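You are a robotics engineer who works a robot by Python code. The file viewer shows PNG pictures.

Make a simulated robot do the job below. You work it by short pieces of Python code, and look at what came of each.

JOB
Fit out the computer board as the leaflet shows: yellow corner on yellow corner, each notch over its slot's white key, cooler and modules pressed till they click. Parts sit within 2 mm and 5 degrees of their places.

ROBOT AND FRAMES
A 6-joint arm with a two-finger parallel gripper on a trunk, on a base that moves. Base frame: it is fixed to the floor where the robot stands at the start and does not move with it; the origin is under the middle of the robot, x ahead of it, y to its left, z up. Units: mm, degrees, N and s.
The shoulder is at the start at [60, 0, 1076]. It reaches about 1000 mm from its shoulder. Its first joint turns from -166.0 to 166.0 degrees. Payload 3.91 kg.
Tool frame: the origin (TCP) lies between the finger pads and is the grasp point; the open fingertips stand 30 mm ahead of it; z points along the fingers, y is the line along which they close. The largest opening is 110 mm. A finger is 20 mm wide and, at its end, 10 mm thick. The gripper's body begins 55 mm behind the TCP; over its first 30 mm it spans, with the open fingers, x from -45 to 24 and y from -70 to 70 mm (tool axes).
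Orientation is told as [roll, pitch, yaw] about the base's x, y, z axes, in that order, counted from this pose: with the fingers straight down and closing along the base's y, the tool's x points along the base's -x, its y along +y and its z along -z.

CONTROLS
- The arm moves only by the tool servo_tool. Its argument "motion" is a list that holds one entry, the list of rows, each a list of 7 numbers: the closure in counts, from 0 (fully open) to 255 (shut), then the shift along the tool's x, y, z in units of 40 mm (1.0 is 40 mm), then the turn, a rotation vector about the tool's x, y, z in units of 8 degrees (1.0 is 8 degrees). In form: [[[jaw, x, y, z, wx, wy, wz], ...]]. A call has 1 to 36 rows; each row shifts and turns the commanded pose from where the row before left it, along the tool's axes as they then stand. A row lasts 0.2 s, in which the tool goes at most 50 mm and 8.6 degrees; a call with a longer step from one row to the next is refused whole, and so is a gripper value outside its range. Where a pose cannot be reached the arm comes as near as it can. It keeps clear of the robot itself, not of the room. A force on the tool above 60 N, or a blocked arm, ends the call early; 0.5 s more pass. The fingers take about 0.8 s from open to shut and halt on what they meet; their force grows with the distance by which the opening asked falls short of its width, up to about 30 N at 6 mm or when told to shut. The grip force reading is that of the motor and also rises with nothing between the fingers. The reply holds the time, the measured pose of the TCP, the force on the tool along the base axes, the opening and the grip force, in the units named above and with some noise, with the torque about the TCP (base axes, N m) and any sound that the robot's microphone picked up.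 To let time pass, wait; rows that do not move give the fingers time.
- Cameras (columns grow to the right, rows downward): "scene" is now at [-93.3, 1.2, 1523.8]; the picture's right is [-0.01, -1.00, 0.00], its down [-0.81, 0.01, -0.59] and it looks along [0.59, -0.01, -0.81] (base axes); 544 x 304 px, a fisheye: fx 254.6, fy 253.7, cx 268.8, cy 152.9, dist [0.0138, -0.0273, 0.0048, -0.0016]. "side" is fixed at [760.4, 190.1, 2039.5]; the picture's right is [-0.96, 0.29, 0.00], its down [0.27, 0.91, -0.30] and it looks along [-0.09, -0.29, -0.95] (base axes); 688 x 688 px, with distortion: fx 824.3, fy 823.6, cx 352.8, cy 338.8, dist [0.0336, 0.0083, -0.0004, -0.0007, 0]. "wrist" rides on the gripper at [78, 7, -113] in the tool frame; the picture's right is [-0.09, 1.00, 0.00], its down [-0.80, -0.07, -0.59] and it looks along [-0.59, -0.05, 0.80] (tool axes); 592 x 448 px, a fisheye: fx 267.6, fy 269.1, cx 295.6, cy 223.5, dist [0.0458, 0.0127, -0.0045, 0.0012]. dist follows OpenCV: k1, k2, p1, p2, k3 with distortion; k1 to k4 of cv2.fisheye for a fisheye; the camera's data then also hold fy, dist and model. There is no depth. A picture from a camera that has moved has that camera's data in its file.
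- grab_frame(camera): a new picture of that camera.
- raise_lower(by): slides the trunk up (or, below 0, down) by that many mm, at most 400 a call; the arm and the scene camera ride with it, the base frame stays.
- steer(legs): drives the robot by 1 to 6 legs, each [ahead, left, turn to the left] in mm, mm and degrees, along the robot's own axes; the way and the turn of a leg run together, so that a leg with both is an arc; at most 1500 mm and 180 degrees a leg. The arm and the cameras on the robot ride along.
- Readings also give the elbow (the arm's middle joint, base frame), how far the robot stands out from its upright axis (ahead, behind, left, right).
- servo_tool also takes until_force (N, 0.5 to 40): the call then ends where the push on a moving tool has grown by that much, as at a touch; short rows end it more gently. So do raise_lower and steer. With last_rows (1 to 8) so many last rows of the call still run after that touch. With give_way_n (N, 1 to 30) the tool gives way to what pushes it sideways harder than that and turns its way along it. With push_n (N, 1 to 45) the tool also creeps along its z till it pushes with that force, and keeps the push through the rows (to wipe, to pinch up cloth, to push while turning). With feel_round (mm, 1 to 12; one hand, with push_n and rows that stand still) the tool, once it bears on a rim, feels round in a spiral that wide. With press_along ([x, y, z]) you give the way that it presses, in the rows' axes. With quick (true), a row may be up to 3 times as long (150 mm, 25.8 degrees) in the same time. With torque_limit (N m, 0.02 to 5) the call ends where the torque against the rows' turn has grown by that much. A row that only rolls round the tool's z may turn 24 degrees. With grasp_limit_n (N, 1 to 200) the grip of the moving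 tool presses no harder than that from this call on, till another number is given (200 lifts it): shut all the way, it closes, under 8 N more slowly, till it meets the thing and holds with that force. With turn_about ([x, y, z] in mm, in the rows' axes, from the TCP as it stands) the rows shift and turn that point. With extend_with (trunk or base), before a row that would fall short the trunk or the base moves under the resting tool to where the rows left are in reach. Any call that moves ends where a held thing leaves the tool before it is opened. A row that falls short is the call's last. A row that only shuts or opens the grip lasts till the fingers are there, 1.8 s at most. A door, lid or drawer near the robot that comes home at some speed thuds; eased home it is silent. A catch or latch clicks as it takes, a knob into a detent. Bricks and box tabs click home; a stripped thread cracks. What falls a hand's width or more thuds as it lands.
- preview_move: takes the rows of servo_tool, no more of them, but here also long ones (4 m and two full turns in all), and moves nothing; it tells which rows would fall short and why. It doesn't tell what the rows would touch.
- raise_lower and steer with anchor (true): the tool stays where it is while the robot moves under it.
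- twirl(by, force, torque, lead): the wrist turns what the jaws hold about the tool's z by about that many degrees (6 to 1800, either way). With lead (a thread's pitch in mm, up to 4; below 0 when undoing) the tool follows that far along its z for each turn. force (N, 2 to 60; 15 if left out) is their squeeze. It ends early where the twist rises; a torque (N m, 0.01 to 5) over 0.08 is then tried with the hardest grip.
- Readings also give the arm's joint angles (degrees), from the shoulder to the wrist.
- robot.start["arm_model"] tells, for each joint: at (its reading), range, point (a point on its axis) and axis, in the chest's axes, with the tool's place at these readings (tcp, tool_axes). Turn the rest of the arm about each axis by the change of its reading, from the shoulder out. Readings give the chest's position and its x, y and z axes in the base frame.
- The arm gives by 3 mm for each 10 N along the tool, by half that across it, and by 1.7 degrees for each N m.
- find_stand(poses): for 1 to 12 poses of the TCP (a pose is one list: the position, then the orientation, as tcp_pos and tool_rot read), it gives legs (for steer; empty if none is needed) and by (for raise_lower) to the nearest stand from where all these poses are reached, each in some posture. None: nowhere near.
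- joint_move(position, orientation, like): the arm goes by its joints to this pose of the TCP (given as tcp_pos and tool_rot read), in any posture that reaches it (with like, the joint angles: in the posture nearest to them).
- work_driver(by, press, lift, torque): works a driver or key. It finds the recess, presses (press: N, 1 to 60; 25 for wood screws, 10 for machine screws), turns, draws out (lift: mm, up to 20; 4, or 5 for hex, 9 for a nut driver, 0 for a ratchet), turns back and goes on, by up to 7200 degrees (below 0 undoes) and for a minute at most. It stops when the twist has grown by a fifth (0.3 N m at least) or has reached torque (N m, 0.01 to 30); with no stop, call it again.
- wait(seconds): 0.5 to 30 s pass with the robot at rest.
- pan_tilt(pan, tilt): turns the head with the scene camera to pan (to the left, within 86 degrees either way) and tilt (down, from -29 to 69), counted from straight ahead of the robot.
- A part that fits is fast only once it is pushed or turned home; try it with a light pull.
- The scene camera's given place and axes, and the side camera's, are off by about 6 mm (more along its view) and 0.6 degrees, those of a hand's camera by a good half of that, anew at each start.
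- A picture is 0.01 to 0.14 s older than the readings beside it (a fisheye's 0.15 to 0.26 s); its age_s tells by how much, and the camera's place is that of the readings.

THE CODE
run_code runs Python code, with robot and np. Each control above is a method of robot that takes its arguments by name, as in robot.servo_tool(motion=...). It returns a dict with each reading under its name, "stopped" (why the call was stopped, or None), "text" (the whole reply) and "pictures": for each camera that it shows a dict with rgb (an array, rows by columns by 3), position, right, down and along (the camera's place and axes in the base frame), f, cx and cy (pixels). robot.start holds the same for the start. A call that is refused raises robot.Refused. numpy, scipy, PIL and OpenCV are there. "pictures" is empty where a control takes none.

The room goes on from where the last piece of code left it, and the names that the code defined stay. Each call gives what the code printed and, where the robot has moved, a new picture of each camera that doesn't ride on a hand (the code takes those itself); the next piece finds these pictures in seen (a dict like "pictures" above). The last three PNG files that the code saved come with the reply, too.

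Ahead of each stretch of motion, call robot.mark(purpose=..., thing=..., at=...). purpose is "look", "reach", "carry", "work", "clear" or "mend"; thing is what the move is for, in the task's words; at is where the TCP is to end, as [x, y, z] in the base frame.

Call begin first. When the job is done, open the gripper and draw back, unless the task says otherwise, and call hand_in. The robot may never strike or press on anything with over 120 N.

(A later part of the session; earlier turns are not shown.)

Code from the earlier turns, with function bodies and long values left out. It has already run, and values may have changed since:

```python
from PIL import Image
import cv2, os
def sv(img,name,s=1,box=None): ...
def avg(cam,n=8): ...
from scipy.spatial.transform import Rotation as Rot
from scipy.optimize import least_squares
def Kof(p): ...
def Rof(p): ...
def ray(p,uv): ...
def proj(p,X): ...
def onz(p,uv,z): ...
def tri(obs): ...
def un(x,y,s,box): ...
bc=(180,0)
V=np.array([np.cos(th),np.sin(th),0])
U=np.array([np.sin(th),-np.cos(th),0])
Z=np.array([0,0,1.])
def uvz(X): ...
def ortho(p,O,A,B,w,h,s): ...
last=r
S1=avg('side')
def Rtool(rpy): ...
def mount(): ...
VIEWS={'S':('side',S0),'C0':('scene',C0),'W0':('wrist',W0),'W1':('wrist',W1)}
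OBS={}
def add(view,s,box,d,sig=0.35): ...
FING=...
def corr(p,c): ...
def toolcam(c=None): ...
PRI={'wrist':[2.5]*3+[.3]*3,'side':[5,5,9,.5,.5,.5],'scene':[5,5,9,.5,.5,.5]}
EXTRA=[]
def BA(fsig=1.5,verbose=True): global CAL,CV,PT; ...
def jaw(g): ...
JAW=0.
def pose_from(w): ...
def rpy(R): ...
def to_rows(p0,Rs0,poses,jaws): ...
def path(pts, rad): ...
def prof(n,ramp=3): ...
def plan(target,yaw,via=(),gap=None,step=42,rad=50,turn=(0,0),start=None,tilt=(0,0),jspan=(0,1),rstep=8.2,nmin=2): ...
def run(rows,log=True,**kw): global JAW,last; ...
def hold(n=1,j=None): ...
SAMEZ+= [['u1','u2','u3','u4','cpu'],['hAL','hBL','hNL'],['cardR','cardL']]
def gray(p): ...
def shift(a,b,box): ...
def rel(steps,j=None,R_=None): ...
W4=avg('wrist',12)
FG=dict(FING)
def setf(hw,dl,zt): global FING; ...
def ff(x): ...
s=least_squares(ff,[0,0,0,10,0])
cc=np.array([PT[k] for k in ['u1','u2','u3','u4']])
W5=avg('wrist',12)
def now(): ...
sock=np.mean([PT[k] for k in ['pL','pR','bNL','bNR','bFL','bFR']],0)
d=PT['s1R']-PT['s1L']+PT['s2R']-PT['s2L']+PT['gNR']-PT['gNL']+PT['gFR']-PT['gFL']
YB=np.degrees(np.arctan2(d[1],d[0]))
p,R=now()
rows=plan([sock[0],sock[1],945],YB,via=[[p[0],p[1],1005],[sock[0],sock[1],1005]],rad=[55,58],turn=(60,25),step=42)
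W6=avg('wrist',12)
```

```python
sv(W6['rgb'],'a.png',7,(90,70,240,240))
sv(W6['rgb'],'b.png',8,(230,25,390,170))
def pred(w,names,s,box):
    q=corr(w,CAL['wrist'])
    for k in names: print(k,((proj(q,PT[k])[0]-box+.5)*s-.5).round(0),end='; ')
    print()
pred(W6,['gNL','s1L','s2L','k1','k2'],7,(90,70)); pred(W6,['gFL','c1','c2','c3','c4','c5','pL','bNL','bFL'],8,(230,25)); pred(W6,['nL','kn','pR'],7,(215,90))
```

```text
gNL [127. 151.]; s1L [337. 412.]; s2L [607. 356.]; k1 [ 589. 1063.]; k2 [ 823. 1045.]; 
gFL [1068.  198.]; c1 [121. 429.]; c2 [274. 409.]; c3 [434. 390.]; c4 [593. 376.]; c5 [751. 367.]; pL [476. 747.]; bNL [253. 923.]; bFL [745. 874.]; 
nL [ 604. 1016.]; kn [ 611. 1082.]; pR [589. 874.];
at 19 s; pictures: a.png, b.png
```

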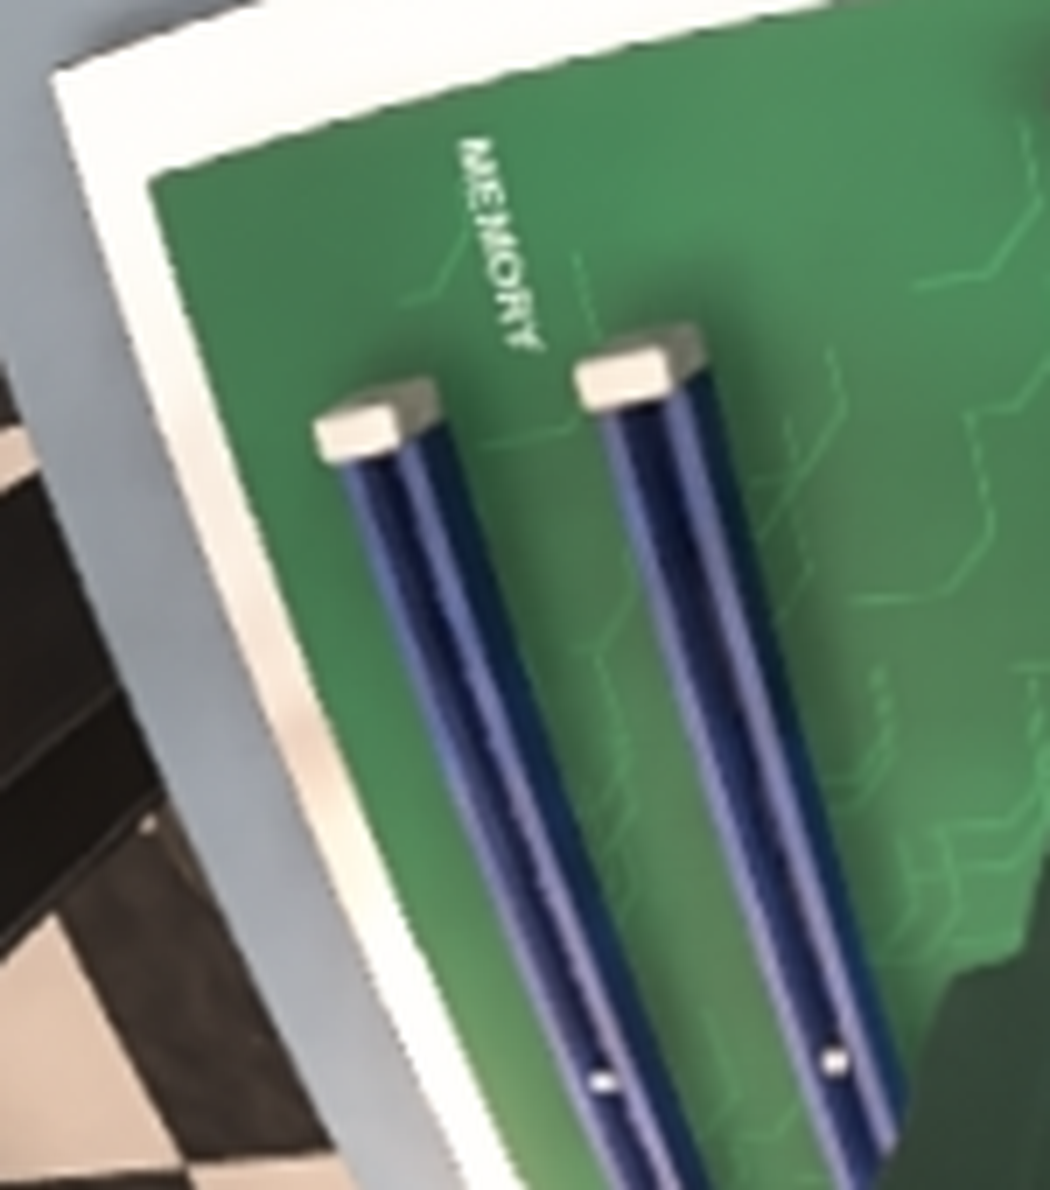

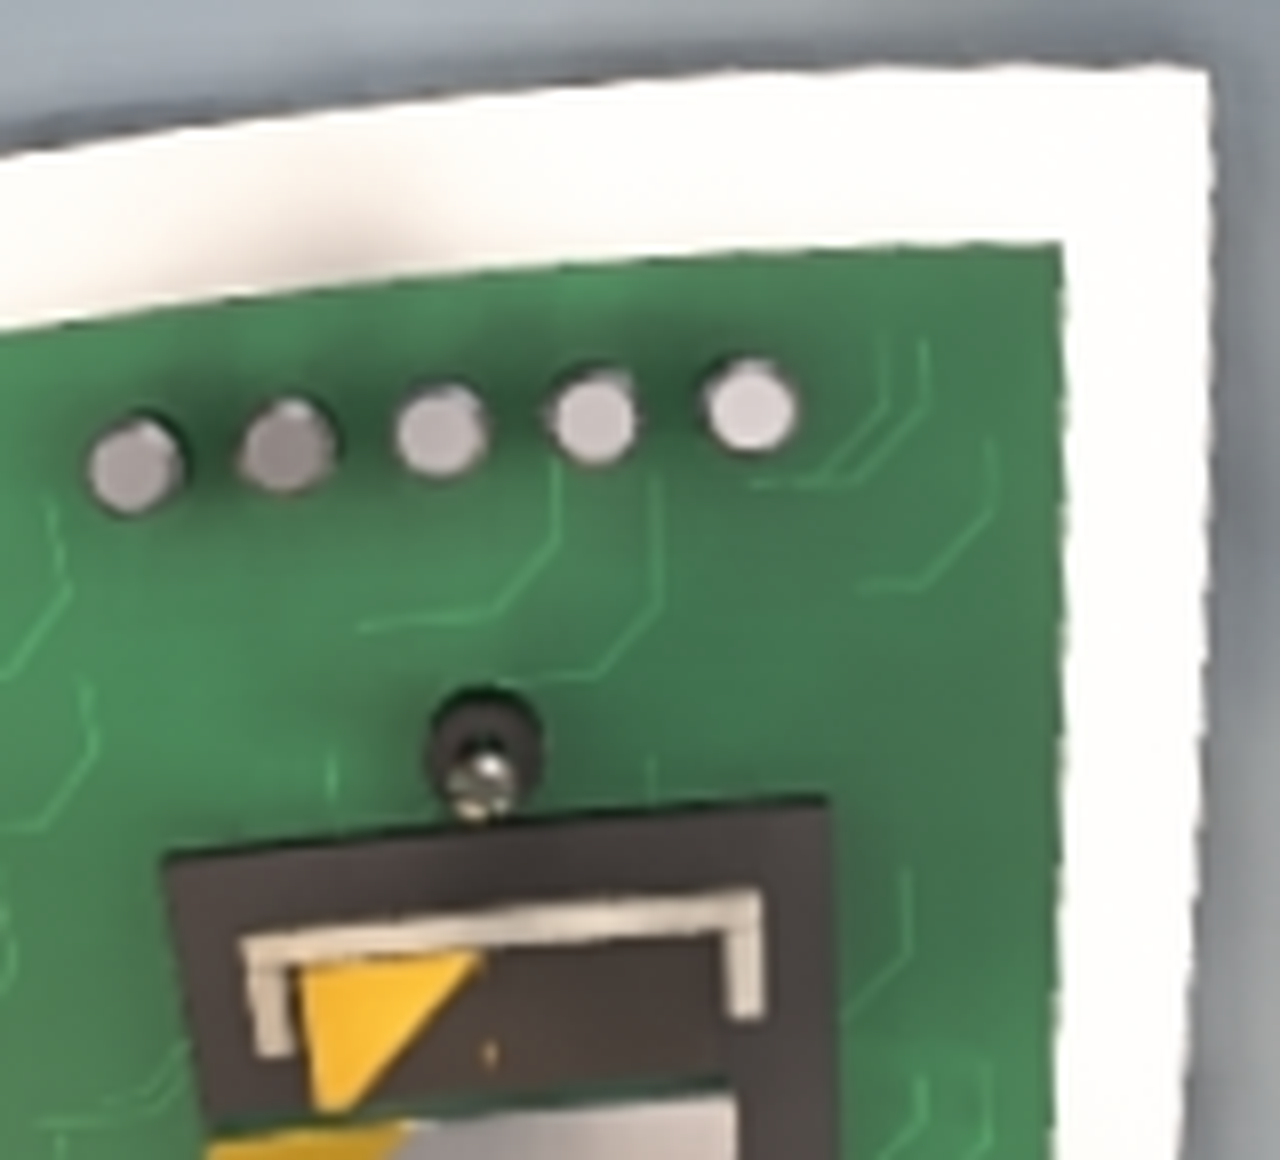

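```python
VIEWS['W6']=('wrist',W6)
add('W6',7,(90,70),{'gNL':(144,178),'s1L':(358,432),'s2L':(623,380),'k1':(602,1082),'k2':(834,1062)})
add('W6',8,(230,25),{'gFL':(1064,241),'c1':(131,468),'c2':(285,449),'c3':(440,433),'c4':(595,420),'c5':(750,409),'pL':(482,790),'bNL':(262,960),'bFL':(743,912)})
add('W6',7,(215,90),{'nL':(604,1030)})
VS={'W1':[4,4,1,.15,.15,.15],'W2':[.6,1,1,.1,.1,.1]}
VSIG=[.4]*3+[.1]*3
from scipy.sparse import lil_matrix
def BA(fsig=.8,verbose=True):
    global CAL,PT,CV
    cnt={}
    for v,k in OBS: cnt[k]=cnt.get(k,0)+1
    names=sorted(k for k in cnt if cnt[k]>=2)
    vs=list(VIEWS); cams=list(PRI)
    X0=np.array([PT[k] if k in PT else tri([(corr(VIEWS[v][1],CAL[VIEWS[v][0]]),OBS[(v,k)][0]) for v in vs if (v,k) in OBS])[0] for k in names])
    idx={v:[i for i,k in enumerate(names) if (v,k) in OBS] for v in vs}
    uv={v:np.array([OBS[(v,names[i])][0] for i in idx[v]]) for v in vs}
    sg={v:np.array([OBS[(v,names[i])][1] for i in idx[v]]) for v in vs}
    tc=toolcam(); gi=[[names.index(k) for k in g if k in names] for g in SAMEZ]
    def unpack(x):
        cal={c:x[6*i:6*i+6] for i,c in enumerate(cams)}; pv={v:x[18+6*i:24+6*i] for i,v in enumerate(vs)}
        return cal,pv,x[18+6*len(vs):].reshape(-1,3)
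    def f(x):
        cal,pv,X=unpack(x); r=[]
        for v in vs:
            if idx[v]:
                c,p=VIEWS[v]; r.append(((proj(corr(p,cal[c]+pv[v]),X[idx[v]])-uv[v])/sg[v][:,None]).ravel())
            r.append(pv[v]/np.array(VS.get(v,VSIG)))
        for c in cams: r.append(cal[c]/PRI[c])
        r.append(((proj(corr(tc,cal['wrist']),list(FING))-np.array(list(FING.values())))/fsig).ravel())
        for g in gi:
            if len(g)>1: z=X[g,2]; r.append((z-z.mean())/0.3)
        P_=dict(zip(names,X))
        for e in EXTRA: r.append(np.atleast_1d(e(P_,cal,tc)))
        return np.concatenate(r)
    s=least_squares(f,np.r_[np.concatenate([CAL[c] for c in cams]),np.zeros(6*len(vs)),X0.ravel()],loss='soft_l1',f_scale=2,x_scale='jac',max_nfev=15)
    CAL,pv,X=unpack(s.x); PT=dict(zip(names,X)); CV={v:corr(VIEWS[v][1],CAL[VIEWS[v][0]]+pv[v]) for v in vs}
    sd=np.sqrt(np.diag(np.linalg.inv(s.jac.T@s.jac))); sc,_,sX=unpack(sd)
    print('cost',s.cost,len(s.fun)-len(s.x))
    for c in cams: print(c,CAL[c],sc[c])
    for v in vs:
        if idx[v]:
            e=proj(CV[v],X[idx[v]])-uv[v]; print(v,'rms %.2f'%np.sqrt((e**2).mean()),pv[v],[(names[i],x.round(1)) for i,x in zip(idx[v],e) if np.abs(x).max()>.8])
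    if verbose:
        for k,x,s_ in zip(names,X,sX):
            if verbose is True or k in verbose: print(k,x,uvz(x),s_)
BA()
```

```text
cost 24.711819464740497 180
wrist [ 1.74 -1.36  0.69  0.08  0.35  0.13] [0.42 0.48 0.64 0.15 0.12 0.11]
side [ 0.24  0.29  7.22  0.41 -0.09 -0.17] [3.94 3.99 1.63 0.21 0.2  0.12]
scene [ 0.14  1.42 -0.49 -0.39  0.34  0.59] [3.76 3.65 5.46 0.26 0.27 0.26]
S rms 0.11 [ 0.    0.    0.01  0.02 -0.   -0.01] []
C0 rms 0.19 [ 0.    0.01 -0.   -0.01  0.01  0.02] []
W0 rms 0.32 [ 0.   -0.03 -0.03 -0.   -0.03 -0.03] [('gNL', array([-1. , -0.1]))]
W1 rms 0.15 [-2.95  1.84  2.18 -0.02  0.09  0.09] []
W2 rms 0.13 [ 0.27 -0.06  1.25 -0.    0.05 -0.01] []
W4 rms 0.08 [-0.17  0.09 -0.16 -0.02 -0.05  0.02] []
W6 rms 0.08 [-0.08 -0.05 -0.24  0.03 -0.01 -0.02] []
bFL [569.98  55.75 879.08] [283.87 497.4  879.08] [0.59 0.57 1.13]
bFR [593.72  22.27 879.11] [324.91 497.42 879.11] [0.65 0.63 1.14]
bNL [536.66  31.57 879.11] [284.35 456.23 879.11] [0.56 0.6  1.12]
bNR [560.16  -1.58 879.1 ] [324.98 456.25 879.1 ] [0.64 0.65 1.14]
c1 [508.67  63.92 881.67] [241.77 452.08 881.67] [0.57 0.58 1.19]
c2 [518.48  70.79 881.68] [241.84 464.06 881.68] [0.56 0.58 1.19]
c3 [528.28  77.69 881.7 ] [241.87 476.04 881.7 ] [0.56 0.57 1.19]
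c4 [537.99  84.51 881.7 ] [241.91 487.91 881.7 ] [0.56 0.56 1.19]
c5 [547.66  91.36 881.68] [241.91 499.76 881.68] [0.57 0.56 1.19]
cardL [ 964.58 -348.45  913.33] [841.77 585.87 913.33] [0.57 0.73 1.3 ]
cardR [ 993.44 -389.22  913.32] [891.73 585.87 913.32] [0.7  1.03 1.27]
chip [ 783.1  -384.88  874.5 ] [766.64 416.71 874.5 ] [0.76 1.23 1.95]
cpu [1032.44 -316.78  872.44] [855.14 659.56 872.44] [0.85 0.79 1.1 ]
fan [855.28 -68.98 902.04] [550.53 658.17 902.04] [0.82 1.   3.29]
gFL [562.7  116.57 872.17] [230.02 526.6  872.17] [0.61 0.6  1.03]
gFR [677.5  -46.11 872.11] [429.13 526.29 872.11] [0.66 0.63 1.04]
gNL [416.69  13.44 872.14] [229.81 347.84 872.14] [0.72 0.66 1.  ]
gNR [ 531.16 -149.05  872.16] [428.58 347.37 872.16] [0.68 0.75 1.04]
hAL [ 661.61 -215.41  877.85] [558.12 415.49 877.85] [0.68 0.89 1.54]
hBL [ 719.04 -174.94  877.86] [558.28 485.75 877.86] [0.67 0.81 1.54]
hNL [ 962.57 -346.13  877.86] [838.72 585.58 877.86] [0.57 0.72 1.55]
holeN [823.65 -85.47 871.19] [545.71 622.83 871.19] [0.75 0.73 1.86]
k1 [501.06 -65.89 879.76] [343.32 370.86 879.76] [0.6  0.69 1.03]
k2 [526.44 -48.19 879.68] [343.53 401.8  879.68] [0.58 0.66 1.03]
kn [607.51 -33.54 878.56] [378.43 476.43 878.56] [0.64 0.68 1.81]
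m1 [ 579.99 -217.49  867.47] [512.65 347.67 867.47] [0.89 1.18 1.87]
m2 [ 827.22 -566.48  867.49] [940.34 347.78 867.49] [1.29 1.93 1.89]
nL [599.02 -21.42 883.35] [363.63 476.51 883.35] [0.59 0.63 1.08]
nR [631.19 -66.21 883.37] [418.78 476.88 883.37] [0.63 0.66 1.13]
pL [544.4   56.14 889.04] [268.77 476.75 889.04] [0.56 0.58 1.29]
pR [585.77  -2.33 889.02] [340.4  476.72 889.02] [0.64 0.64 1.31]
q1 [586.26 -78.81 873.87] [403.1  432.93 873.87] [0.64 0.69 1.29]
q2 [568.28 -53.67 873.86] [372.19 432.78 873.86] [0.64 0.67 1.29]
q3 [637.95 -22.92 873.89] [387.35 507.41 873.89] [0.65 0.64 1.28]
s1L [453.4    2.01 882.23] [260.36 371.2  882.23] [0.65 0.65 1.01]
s1R [ 532.91 -110.79  882.33] [398.37 370.91 882.33] [0.65 0.71 1.04]
s2L [478.76  19.55 882.32] [260.69 402.03 882.32] [0.6  0.61 1.01]
s2R [558.02 -93.3  882.36] [398.6  401.51 882.36] [0.64 0.69 1.04]
u1 [1010.61 -331.75  872.45] [854.74 633.09 872.45] [0.64 0.54 1.1 ]
u2 [1018.01 -295.04  872.41] [829.06 660.34 872.41] [0.64 0.47 1.07]
u3 [1054.48 -302.27  872.43] [856.03 685.94 872.43] [0.75 0.49 1.06]
u4 [1047.23 -338.98  872.43] [881.81 658.8  872.43] [0.75 0.56 1.08]
at 19 s; pictures: none, as the robot has not moved
```

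```python
def fitrigid(cam,model,uv,x0,pri=None):
    def f(x):
        X=Rot.from_rotvec(np.radians(x[3:])).apply(model)+x[:3]
        return np.r_[((proj(cam,X)-uv)/.3).ravel(),(x-x0)/pri]
    s=least_squares(f,x0); return s.x,np.sqrt((s.fun[:-6]**2).mean())*.3
h=18.75; cpum=np.array([[h,-h,0],[h,h,0],[-h,h,0],[-h,-h,0]])
uvc=np.array([un(x,y,7,(215,90)) for x,y in [(284,548),(750,503),(763,886),(350,917)]])
print(fitrigid(toolcam(CAL['wrist']),cpum,uvc,np.array([0,0,27.3,0,0,0]),np.array([5,5,2,.5,.5,3])))
sock=np.mean([PT[k] for k in ['pL','pR','bNL','bNR','bFL','bFR']],0); print(sock)
d=PT['s1R']-PT['s1L']+PT['s2R']-PT['s2L']+PT['gNR']-PT['gNL']+PT['gFR']-PT['gFL']; YB=np.degrees(np.arctan2(d[1],d[0])); print(YB)
def tool_of(cv):
    tc=toolcam(CAL['wrist']); R=Rof(cv)@Rof(tc).T; return cv['position']-R@tc['position'],R
st=tool_of(CV['W6']); print(st[0],rpy(st[1]),now()[0])
run(plan([sock[0],sock[1],913],YB,step=12,start=st)+hold(3))
W7=avg('wrist',12)
sv(W7['rgb'],'b.png',9,(225,105,365,235))
```

```text
(array([ 0.57, -0.05, 27.14,  0.3 ,  0.53,  0.01]), np.float64(0.254245920613748))
[565.11  26.97 882.41]
-54.83634904421154
[563.13  25.84 942.39] [  0.07   0.02 -54.75] [563.27  26.09 942.69]
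time: 20.0 | tcp_pos: [563.3, 28.9, 913.1] | tool_rot: [0.2, 0.0, -54.8] | force: [0.0, 0.1, 0.2] | mean force: [-0.07, -0.46, -0.37] | ft_torque: [0.01, -0.03, -0.04] | finger_gap: 36.9 | finger_force: 13.9 | joint angles: [-72.1, 45.5, 0.0, 90.5, -0.1, 43.8, 127.4] | joints allow a turn about the tool's z of: [40.0, -300.0]
  pose [564.23  28.35 913.86] [302.91 476.87 913.86] [  0.1   -0.01 -54.66]
at 20 s; pictures: scene, side, b.png
```

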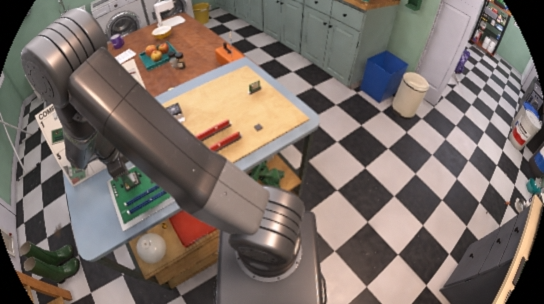

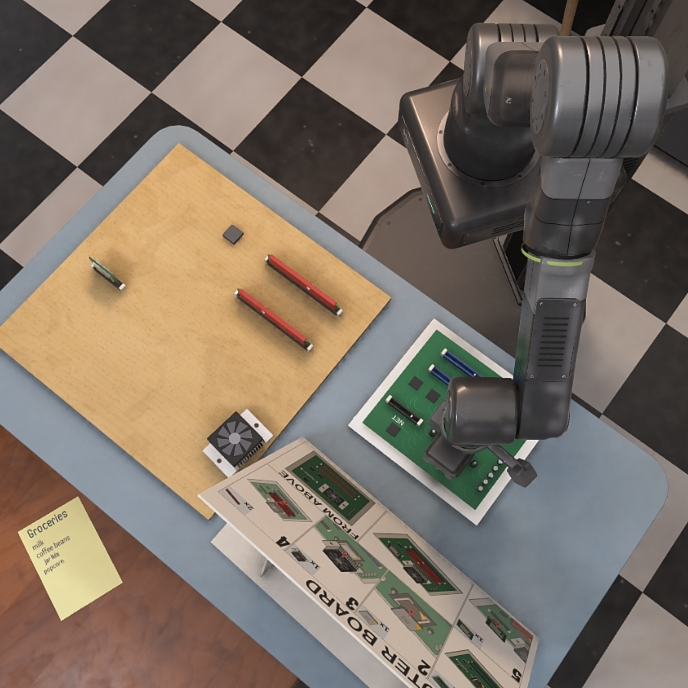

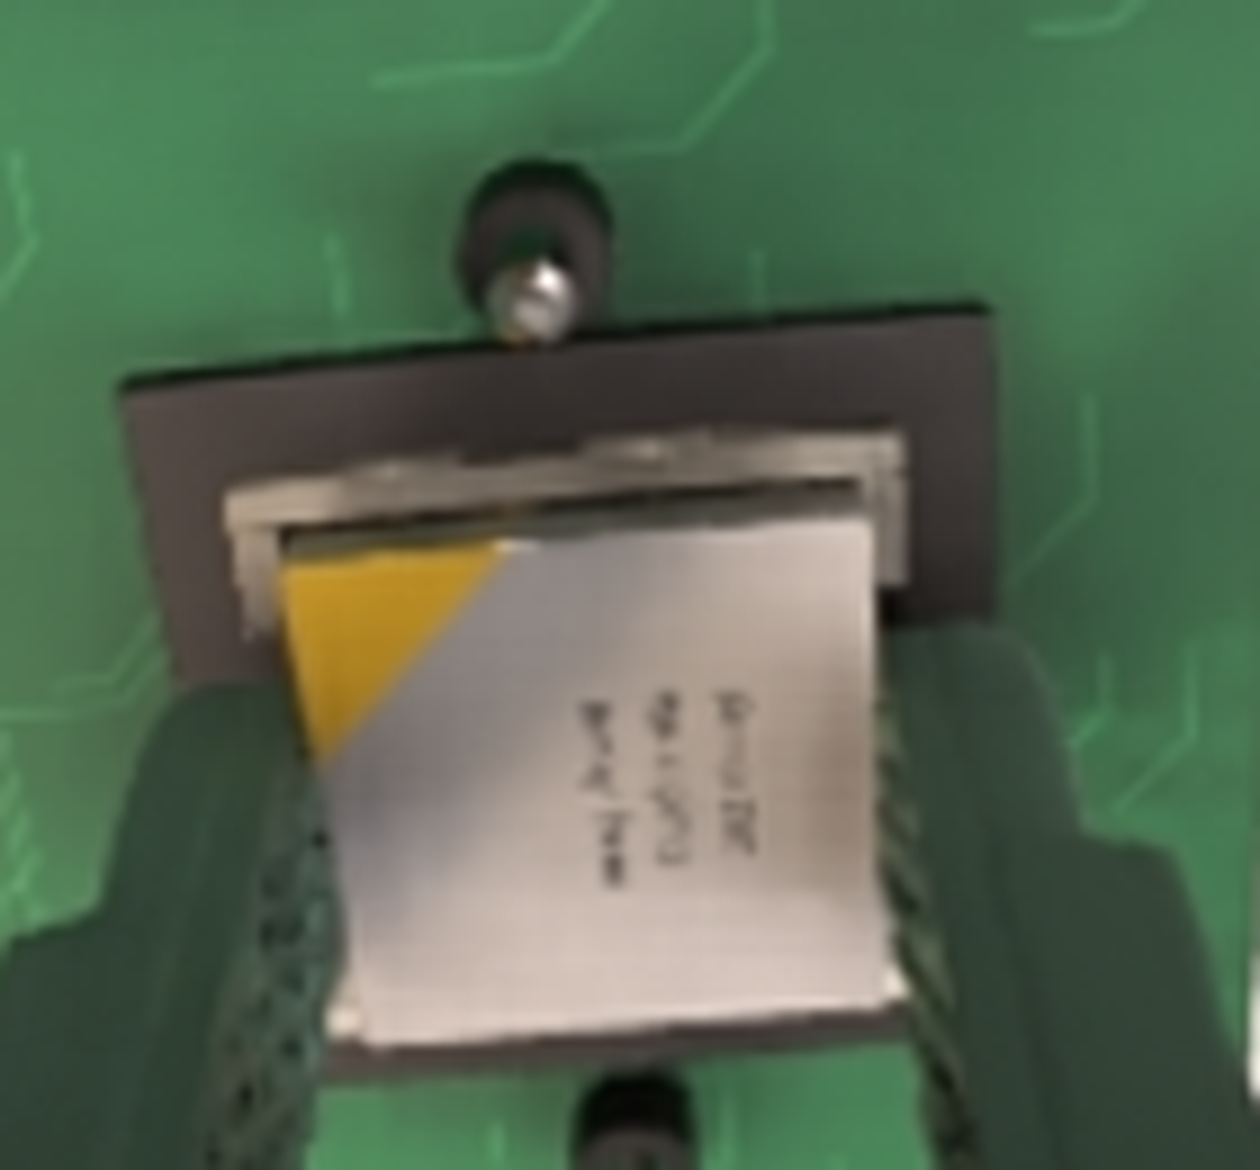

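```python
def patch(cam,X,hw,s=8):
    return ortho(cam,X-hw*V-hw*U,V,U,2*hw+1/s,2*hw+1/s,s)
def track(view,w,refs,names=None,hw=6,srch=4,thr=.8,show='t.png'):
    VIEWS[view]=('wrist',w); q=corr(w,CAL['wrist']); tiles=[]; out=[]
    for k in (names or list(PT)):
        rv=[r for r in refs if (r,k) in OBS]
        if not rv: continue
        uv=proj(q,PT[k])[0]
        if not(5<uv[0]<587 and 5<uv[1]<275): continue
        Xr=onz(CV[rv[0]],OBS[(rv[0],k)][0],PT[k][2])[0]
        h_=3 if k[0]=='k' else hw
        a=patch(CV[rv[0]],Xr,h_); b=patch(q,PT[k],h_+srch)
        m=cv2.matchTemplate(b,a,cv2.TM_CCOEFF_NORMED); _,sc,_,loc=cv2.minMaxLoc(m)
        d=np.array(loc)/8-srch; X=PT[k]+d[0]*V+d[1]*U
        ok=sc>thr and np.abs(d).max()<srch-.2
        if ok:
            OBS[(view,k)]=(proj(q,X)[0],.4); out.append('%s %.2f du %.1f dv %.1f'%(k,sc,d[1],d[0]))
            t=patch(q,X,9).copy(); cv2.drawMarker(t,(72,72),(255,0,0),cv2.MARKER_CROSS,12); cv2.putText(t,k,(2,14),0,.5,(255,255,0)); tiles.append(t)
    print('; '.join(out))
    if tiles and show:
        while len(tiles)%7: tiles.append(np.zeros_like(tiles[0]))
        sv(np.vstack([np.hstack(tiles[i:i+7]) for i in range(0,len(tiles),7)]),show)
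track('W7',W7,['W6'])
add('W7',9,(225,105),{'bNL':(250,516),'bFL':(882,453),'pL':(533,304),'oNL':(117,395),'oFL':(995,315)})
add('W6',8,(230,25),{'oNL':(161,861),'oFL':(832,803)})
add('S',5,(340,310),{'oNL':(707,671),'oFL':(589,834)},.5)
SAMEZ.append(['oNL','oFL'])
BA(verbose=['pL','pR','bNL','bNR','bFL','bFR','oNL','oFL'])
sock=np.mean([PT[k] for k in ['pL','pR','bNL','bNR','bFL','bFR']],0)
st=tool_of(CV['W7']); x,e=fitrigid(toolcam(CAL['wrist']),cpum,uvc,np.array([0,0,27.3,0,0,0]),np.array([5,5,2,.5,.5,3]))
cp=st[0]+st[1]@x[:3]; print('tool',st[0],rpy(st[1]),'cpu',uvz(cp),x,'sock',uvz(sock))
```

```text
bNL 0.83 du -0.8 dv -0.9; c1 0.97 du -0.9 dv -0.9; c2 0.91 du -0.8 dv -0.8; c3 0.97 du -0.8 dv -0.9; c4 0.98 du -0.8 dv -0.9; c5 0.98 du -0.9 dv -0.6; gFL 1.00 du -1.0 dv -0.8; gNL 1.00 du -0.6 dv -1.2; k1 0.97 du -0.2 dv -1.0; k2 0.97 du -0.4 dv -1.0; nL 0.97 du -0.4 dv -0.5; pL 0.80 du -0.9 dv -0.4; s1L 0.99 du -0.8 dv -1.0; s2L 0.99 du -0.9 dv -1.0
cost 31.35811122426063 218
wrist [ 1.75 -1.42  0.72  0.12  0.33  0.13] [0.4  0.46 0.64 0.15 0.11 0.11]
side [ 0.68  0.33  6.17  0.41 -0.08 -0.19] [3.92 3.98 1.52 0.21 0.2  0.12]
scene [ 0.01  1.62 -1.25 -0.41  0.34  0.6 ] [3.76 3.65 5.44 0.26 0.26 0.26]
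S rms 0.15 [ 0.    0.    0.01  0.02 -0.   -0.01] [('oNL', array([0.1, 0.9]))]
C0 rms 0.19 [ 0.    0.01 -0.   -0.02  0.01  0.02] []
W0 rms 0.33 [ 0.01 -0.03 -0.03 -0.01 -0.03 -0.03] [('gNL', array([-1. , -0.2]))]
W1 rms 0.14 [-2.64  1.77  1.68 -0.02  0.1   0.07] []
W2 rms 0.13 [ 0.28 -0.04  1.22 -0.    0.05 -0.01] []
W4 rms 0.08 [-0.17  0.06 -0.16 -0.02 -0.05  0.02] []
W6 rms 0.14 [-0.33 -0.19 -0.61  0.05 -0.04 -0.07] []
W7 rms 0.11 [ 0.26  0.18  0.32 -0.02  0.02  0.06] []
bFL [569.45  56.12 878.98] [283.26 497.18 878.98] [0.49 0.49 1.01]
bFR [593.12  22.55 879.01] [324.33 497.1  879.01] [0.58 0.59 1.03]
bNL [535.99  31.82 879.02] [283.76 455.83 879.02] [0.45 0.54 1.  ]
bNR [559.54  -1.32 879.01] [324.41 455.89 879.01] [0.57 0.6  1.03]
oFL [571.37  67.31 876.07] [275.23 505.21 876.07] [0.58 0.52 1.49]
oNL [524.59  34.17 876.03] [275.25 447.88 876.03] [0.46 0.71 1.51]
pL [543.81  56.48 888.74] [268.15 476.46 888.74] [0.45 0.51 1.17]
pR [585.18  -2.1  888.75] [339.86 476.38 888.75] [0.57 0.6  1.2 ]
tool [564.69  28.18 913.73] [  0.15  -0.03 -54.69] cpu [302.76 477.19 886.56] [ 0.56 -0.04 27.16  0.3   0.54  0.01] sock [303.96 476.47 882.25]
at 20 s; pictures: t.png
```

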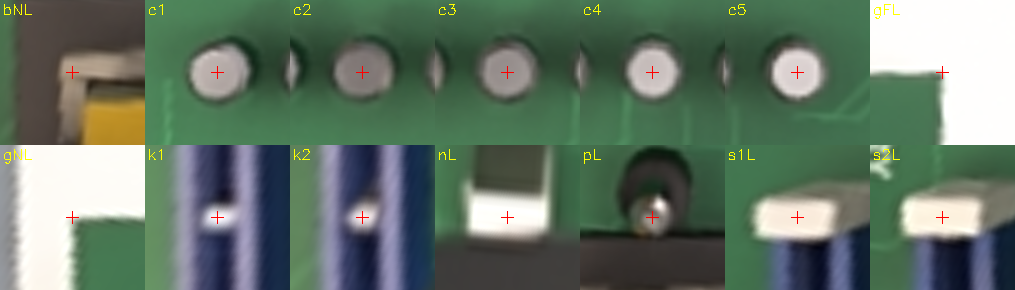

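```python
def locate(view,w,refs,names=None,**kw):
    track(view,w,refs,names,**kw)
    ks=[k for v,k in OBS if v==view and k in PT]; X=np.array([PT[k] for k in ks]); uv=np.array([OBS[(view,k)][0] for k in ks])
    f=lambda x: np.r_[((proj(corr(w,CAL['wrist']+x),X)-uv)/.3).ravel(),x/np.array([.7]*3+[.1]*3)]
    s=least_squares(f,np.zeros(6),loss='soft_l1'); CV[view]=corr(w,CAL['wrist']+s.x); st=tool_of(CV[view])
    print(view,'n',len(ks),'rms %.2f'%(np.sqrt((s.fun[:-6]**2).mean())*.3),s.x,'tool',st[0],uvz(st[0]),rpy(st[1])); return st
dl=1.3*U-.7*V-1.8*Z
run(rel([dl/2]*2)+hold(3))
W8=avg('wrist',12)
st=locate('W8',W8,['W7'],show=None); cpo=x[:3].copy(); print(uvz(st[0]+st[1]@cpo))
sv(W8['rgb'],'b.png',9,(225,105,365,235))
```

```text
time: 21.1 | tcp_pos: [564.3, 27.4, 911.7] | tool_rot: [0.2, -0.1, -54.8] | force: [-0.4, 0.1, -0.9] | mean force: [-0.08, 0.46, -0.01] | ft_torque: [0.03, 0.01, -0.03] | finger_gap: 36.9 | finger_force: 14.3 | joint angles: [-72.0, 45.6, 0.0, 90.7, -0.1, 43.5, 127.3] | joints allow a turn about the tool's z of: [40.0, -300.0]
  pose [565.29  26.61 912.11] [304.94 476.73 912.11] [  0.14  -0.09 -54.87]
bFL 0.95 du 0.6 dv 0.2; bNL 0.96 du 0.5 dv 0.1; c1 0.98 du 0.4 dv 0.1; c2 0.95 du 0.4 dv 0.2; c3 0.99 du 0.5 dv 0.1; c4 0.98 du 0.5 dv 0.2; c5 0.99 du 0.5 dv 0.2; gFL 1.00 du 0.5 dv 0.4; gNL 1.00 du 0.1 dv 0.0; k1 1.00 du 0.2 dv -0.4; k2 0.98 du 0.8 dv -0.2; nL 0.97 du 0.8 dv 0.0; oFL 0.99 du 0.8 dv 0.1; oNL 0.99 du 0.6 dv 0.0; pL 0.93 du 0.5 dv 0.1; s1L 0.99 du 0.1 dv 0.0; s2L 0.99 du 0.2 dv 0.0
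W8 n 17 rms 0.12 [-0.18 -0.49  0.1   0.03  0.04 -0.13] tool [565.01  26.89 911.7 ] [304.56 476.67 911.7 ] [  0.09  -0.06 -54.74]
[304.02 476.67 884.54]
at 21 s; pictures: scene, side, b.png
```

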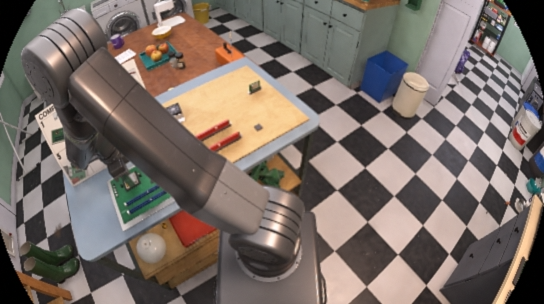

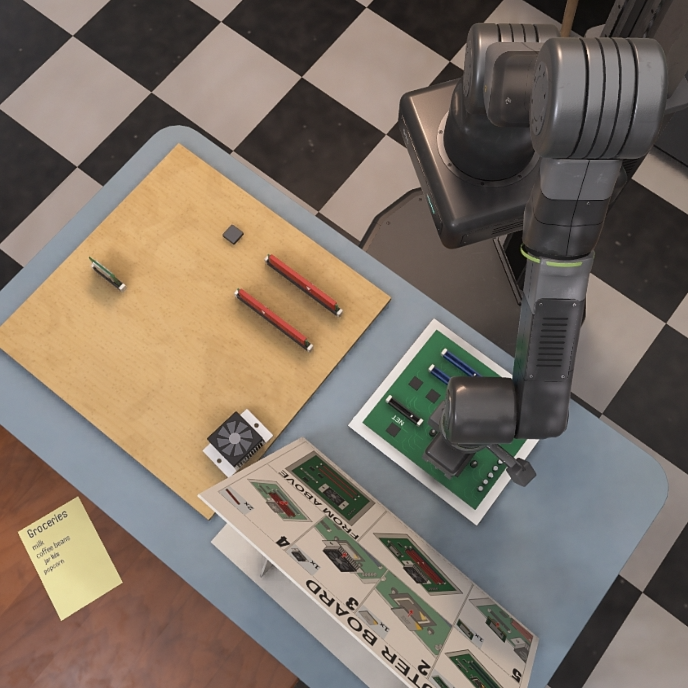

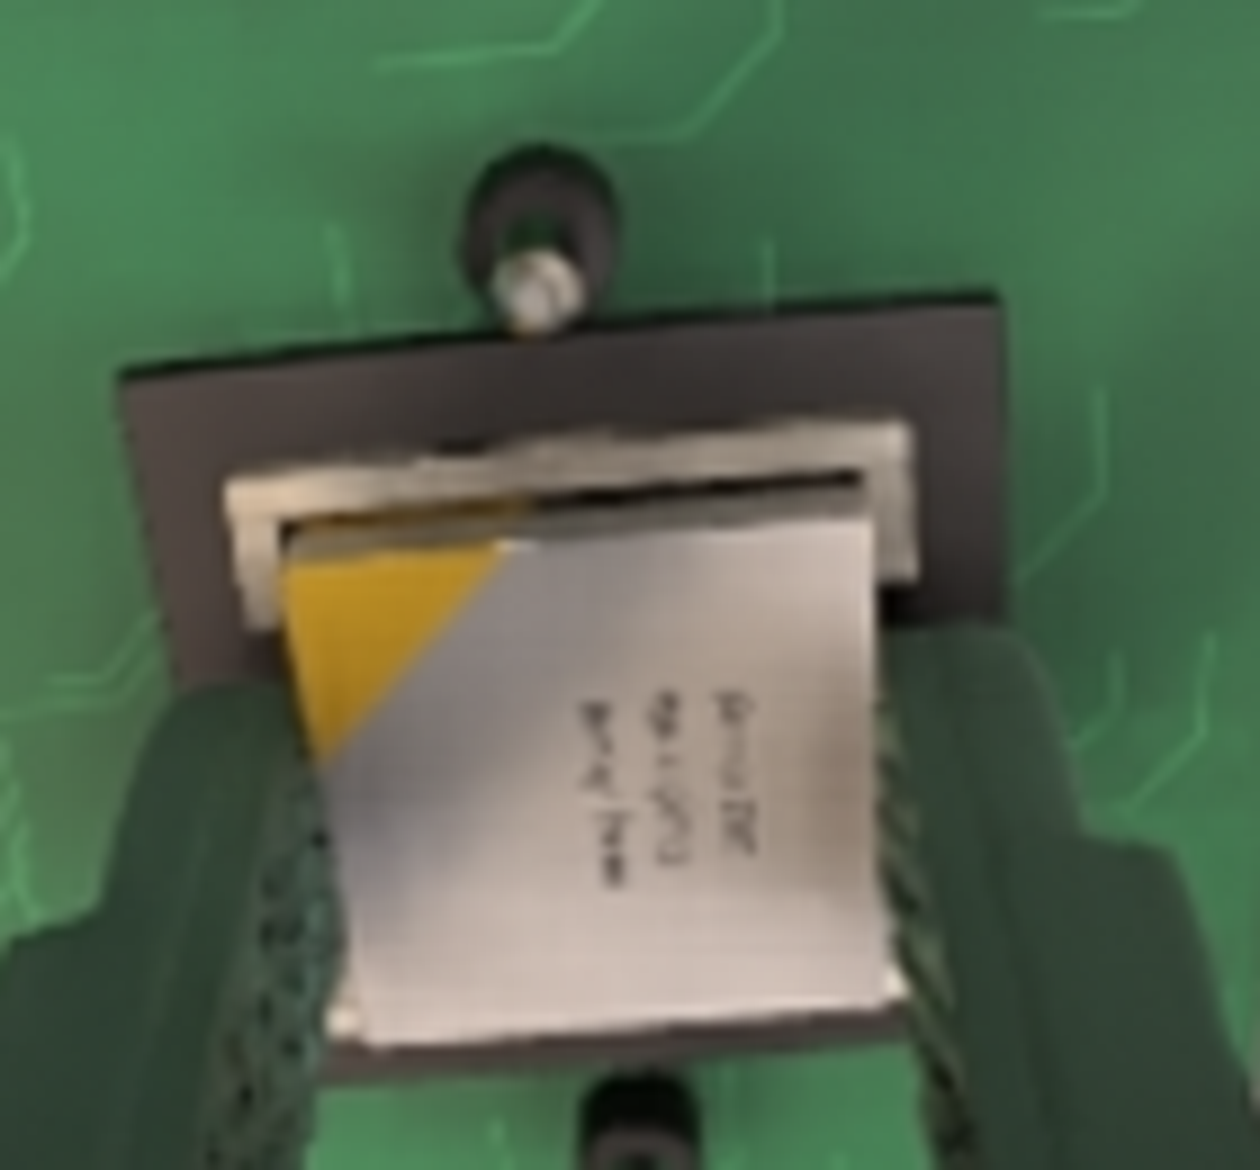

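```python
run(rel([-.15*V-.7*Z]+[[0,0,-.7]]*11)+hold(3),until_force=2.5,last_rows=3)
W9=avg('wrist',12)
st=locate('W9',W9,['W8'],show=None); print(uvz(st[0]+st[1]@cpo))
sv(W9['rgb'],'b.png',9,(225,105,365,235))
```

```text
time: 23.9 | tcp_pos: [563.5, 28.1, 907.5] | tool_rot: [0.2, 0.0, -54.8] | force: [-0.2, 0.0, -0.7] | mean force: [-0.25, 0.5, -0.41] | ft_torque: [0.0, 0.0, -0.03] | finger_gap: 36.9 | finger_force: 13.8 | joint angles: [-72.0, 46.1, 0.0, 90.8, -0.1, 42.9, 127.4] | joints allow a turn about the tool's z of: [40.0, -300.0] | a touch in row 8; it went on from row 13
  pose [563.47  27.46 908.87] [303.19 475.74 908.87] [  0.14  -0.02 -54.75]
bFL 0.89 du -0.5 dv -0.2; bNL 0.94 du -0.5 dv -0.8; c1 0.98 du -1.1 dv -1.0; c2 0.99 du -1.0 dv -0.6; c3 0.98 du -1.0 dv -0.8; c4 0.97 du -1.0 dv -0.6; c5 0.99 du -0.9 dv -0.5; gFL 1.00 du -1.1 dv -0.1; gNL 1.00 du -1.1 dv -1.9; k1 0.88 du 0.0 dv -2.0; k2 0.96 du 0.0 dv -1.5; oFL 0.98 du -0.5 dv -0.5; oNL 0.99 du -0.5 dv -1.1; pL 0.86 du -0.8 dv -0.8; s1L 0.99 du -0.8 dv -1.6; s2L 0.99 du -0.9 dv -1.5
W9 n 16 rms 0.17 [ 0.71  0.05  1.8   0.01  0.01 -0.03] tool [564.65  26.89 907.44] [304.34 476.37 907.44] [  0.14  -0.01 -54.72]
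[303.79 476.4  880.28]
at 24 s; pictures: scene, side, b.png
```

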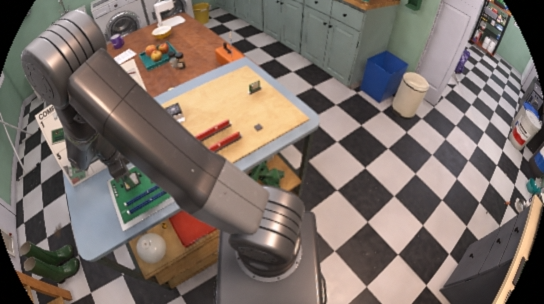

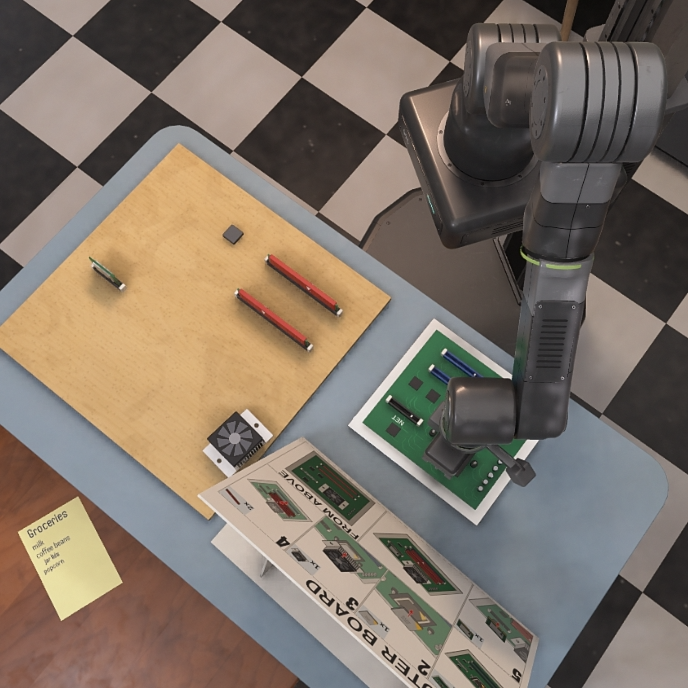

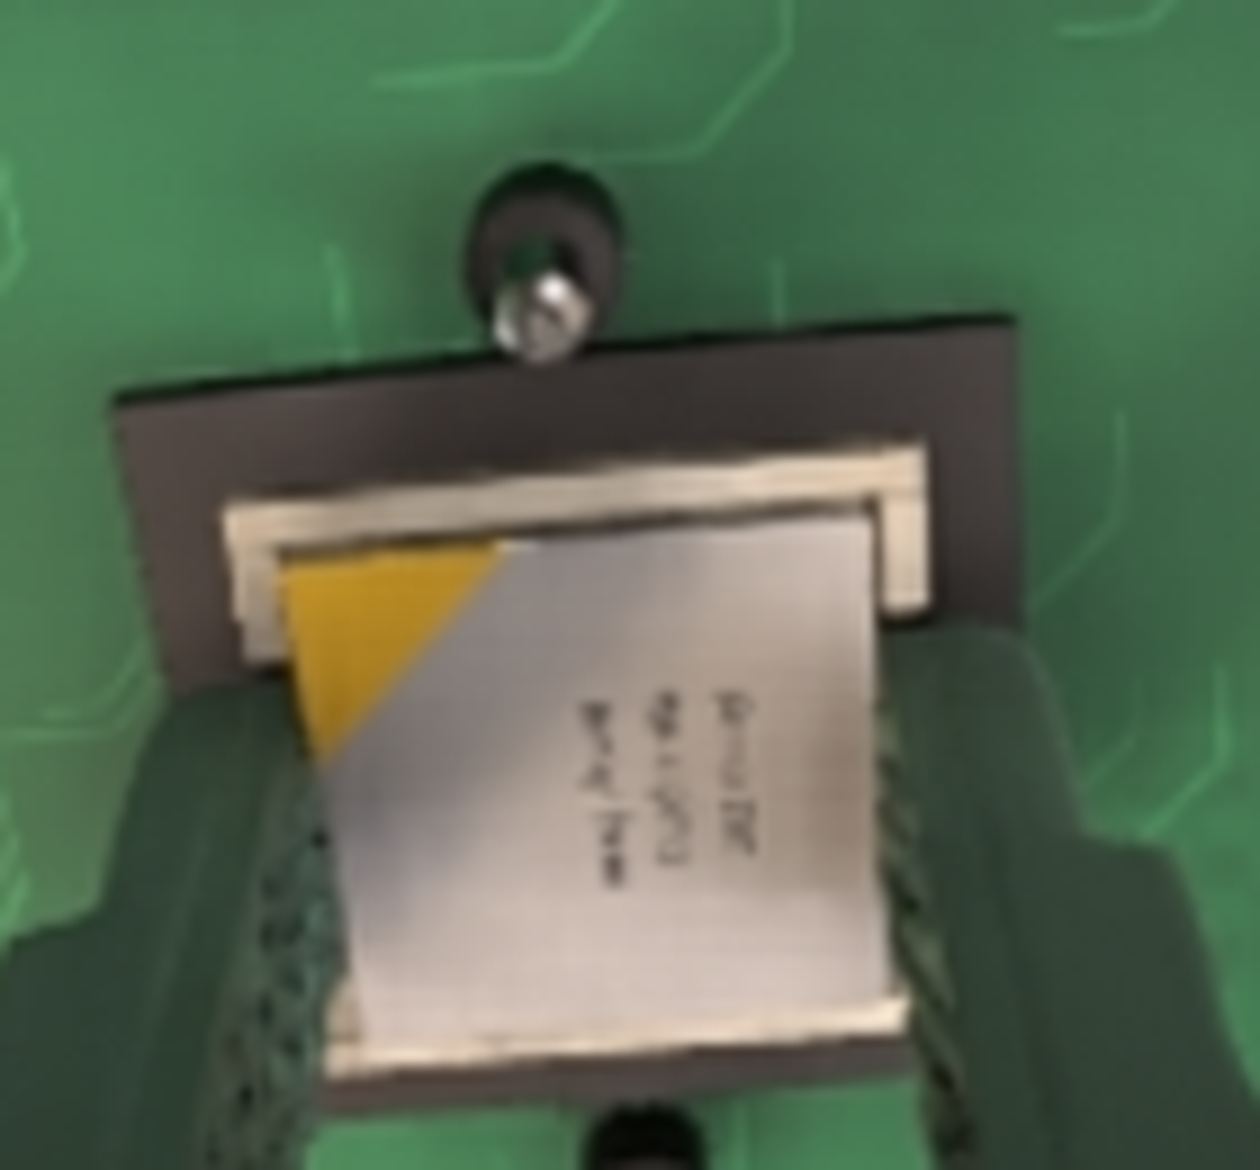

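```python
TR,e=tri([(CV['S'],(197.5,495.5)),(CV['C0'],un(306,49,4,bc))]); print('leaf top right',uvz(TR),e)
BR,e=tri([(CV['S'],(302.5,437)),(CV['C0'],un(390,320,4,bc)),(CV['W1'],un(1201,568,6,(80,130)))]); print('leaf bot right',uvz(BR),e)
BL=onz(CV['S'],(538,637),BR[2])[0]; print(uvz(BL))
fc=onz(CV['S'],[un(x,y,10,(190,395)) for x,y in [(463,160),(167,437),(437,708),(730,432),(447,433)]],903); print(fc,uvz(fc))
for i in range(4):
    d=fc[(i+1)%4]-fc[i]; print(np.linalg.norm(d),np.degrees(np.arctan2(d[1],d[0])))
hh=onz(CV['S'],[un(x,y,10,(190,395)) for x,y in [(664,303),(292,659),(567,138),(833,405),(125,555)]],871.5); d=hh[1]-hh[0]; print(hh,hh[:2].mean(0),np.linalg.norm(d),np.degrees(np.arctan2(d[1],d[0])))
LA=(BL-BR);LW=np.linalg.norm(LA);LA/=LW;LB=TR-BR;LB-=LA*(LB@LA);LH=np.linalg.norm(LB);LB/=LH
def leafd(X):
    d=X-BR;a=np.clip(d@LA,0,LW);b=np.clip(d@LB,0,LH);return np.linalg.norm(d-a[:,None]*LA-b[:,None]*LB,axis=1).min()
def box(x0,x1,y0,y1,z0,z1): return np.array(np.meshgrid(np.linspace(x0,x1,7),np.linspace(y0,y1,9),np.linspace(z0,z1,7))).reshape(3,-1).T
HAND=np.vstack([box(-10,10,-55,55,-55,30),box(-45,35,-72,72,-120,-55),box(30,105,-18,32,-140,-95),box(-48,48,-48,48,-250,-120)])
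def sim(rows):
    p,R=now(); out=[]
    for r in rows:
        p=p+R@np.array(r[1:4])*40; R=R@Rot.from_rotvec(np.array(r[4:])*8,degrees=True).as_matrix(); out.append((p,R))
    return out
def W(u,v,z): return u*U+v*V+z*Z
cool=hh[:2].mean(0); p,R=now()
J=JAW; JAW=jaw(48)
rows=plan([cool[0],cool[1],962],117.5,via=[[p[0],p[1],990],W(555,530,990),[cool[0],cool[1],985]],rad=[45,90,22],turn=(40,70),gap=76,jspan=(.15,.8)); JAW=J
print(len(rows),[round(leafd(HAND@R.T+p)) for p,R in sim(rows)],robot.preview_move(motion=[rows])['text'])
```

```text
leaf top right [ 488.83  744.8  1119.85] [array([0., 0.]), array([ 0., -0.])]
leaf bot right [483.74 594.23 862.34] [array([-0.3, -0.2]), array([ 0.1, -0.2]), array([ 0.3, -0.6])]
[ 66.59 608.19 862.34]
[[ 843.41 -105.42  903.  ]
 [ 892.08  -78.98  903.  ]
 [ 865.33  -31.83  903.  ]
 [ 817.28  -57.46  903.  ]
 [ 854.86  -68.49  903.  ]] [[573.41 627.42 903.  ]
 [579.96 682.42 903.  ]
 [526.02 687.84 903.  ]
 [519.17 633.81 903.  ]
 [549.88 658.1  903.  ]]
55.39120749617296 28.507665100958445
54.213203957885604 119.56490952974269
54.457136439438955 -151.91989409688298
54.61038559296349 -61.424432938309955
[[ 823.26  -85.11  871.5 ]
 [ 886.2   -50.54  871.5 ]
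 [ 830.63 -112.51  871.5 ]
 [ 803.86  -63.92  871.5 ]
 [ 905.36  -71.66  871.5 ]] [854.73 -67.82 871.5 ] 71.8133096060862 28.7769774359535
31 [72, 74, 80, 88, 95, 101, 104, 104, 105, 105, 107, 109, 112, 115, 116, 110, 105, 101, 98, 95, 88, 78, 66, 51, 36, 29, 27, 24, 22, 21, 20] every row is in reach
at 24 s; pictures: scene, side
```

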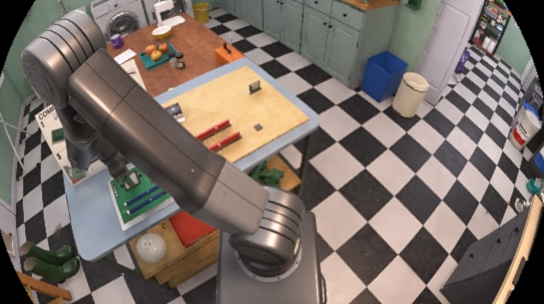

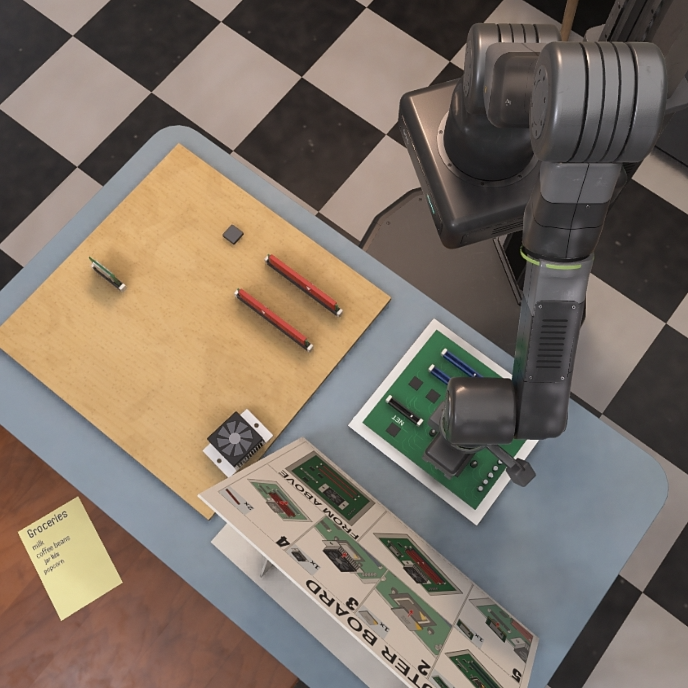

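```python
S9=avg('side'); C9=avg('scene')
def wire(img,cam,b,p,R,s,o,col):
    c=np.array([[x,y,z] for x in b[:2] for y in b[2:4] for z in b[4:]]); q=(proj(cam,c@R.T+p)-o+.5)*s
    for i in range(8):
        for j in range(i):
            if bin(i^j).count('1')==1: cv2.line(img,tuple(map(int,q[i])),tuple(map(int,q[j])),col,1)
def big(img,s,box): 
    im=Image.fromarray(img).crop(box); return np.array(im.resize((im.width*s,im.height*s),Image.LANCZOS))
for nm,Sx,(p,R),bx in [('a.png',S9,now(),(400,330,600,500)),('b.png',S1,tool_of(CV['W1']),(450,230,688,430))]:
    im=big(Sx['rgb'],5,bx); im=(255*(im/255)**.6).astype(np.uint8)
    wire(im,CV['S'],(-45,24,-70,70,-85,-55),p,R,5,bx[:2],(255,0,0)); wire(im,CV['S'],(-45,45,-45,45,-250,-160),p,R,5,bx[:2],(255,255,0)); sv(im,nm)
sv((255*(C9['rgb']/255)**.6).astype(np.uint8),'c.png',5,(10,20,210,230))
```

```text
at 24 s; pictures: a.png, b.png, c.png
```

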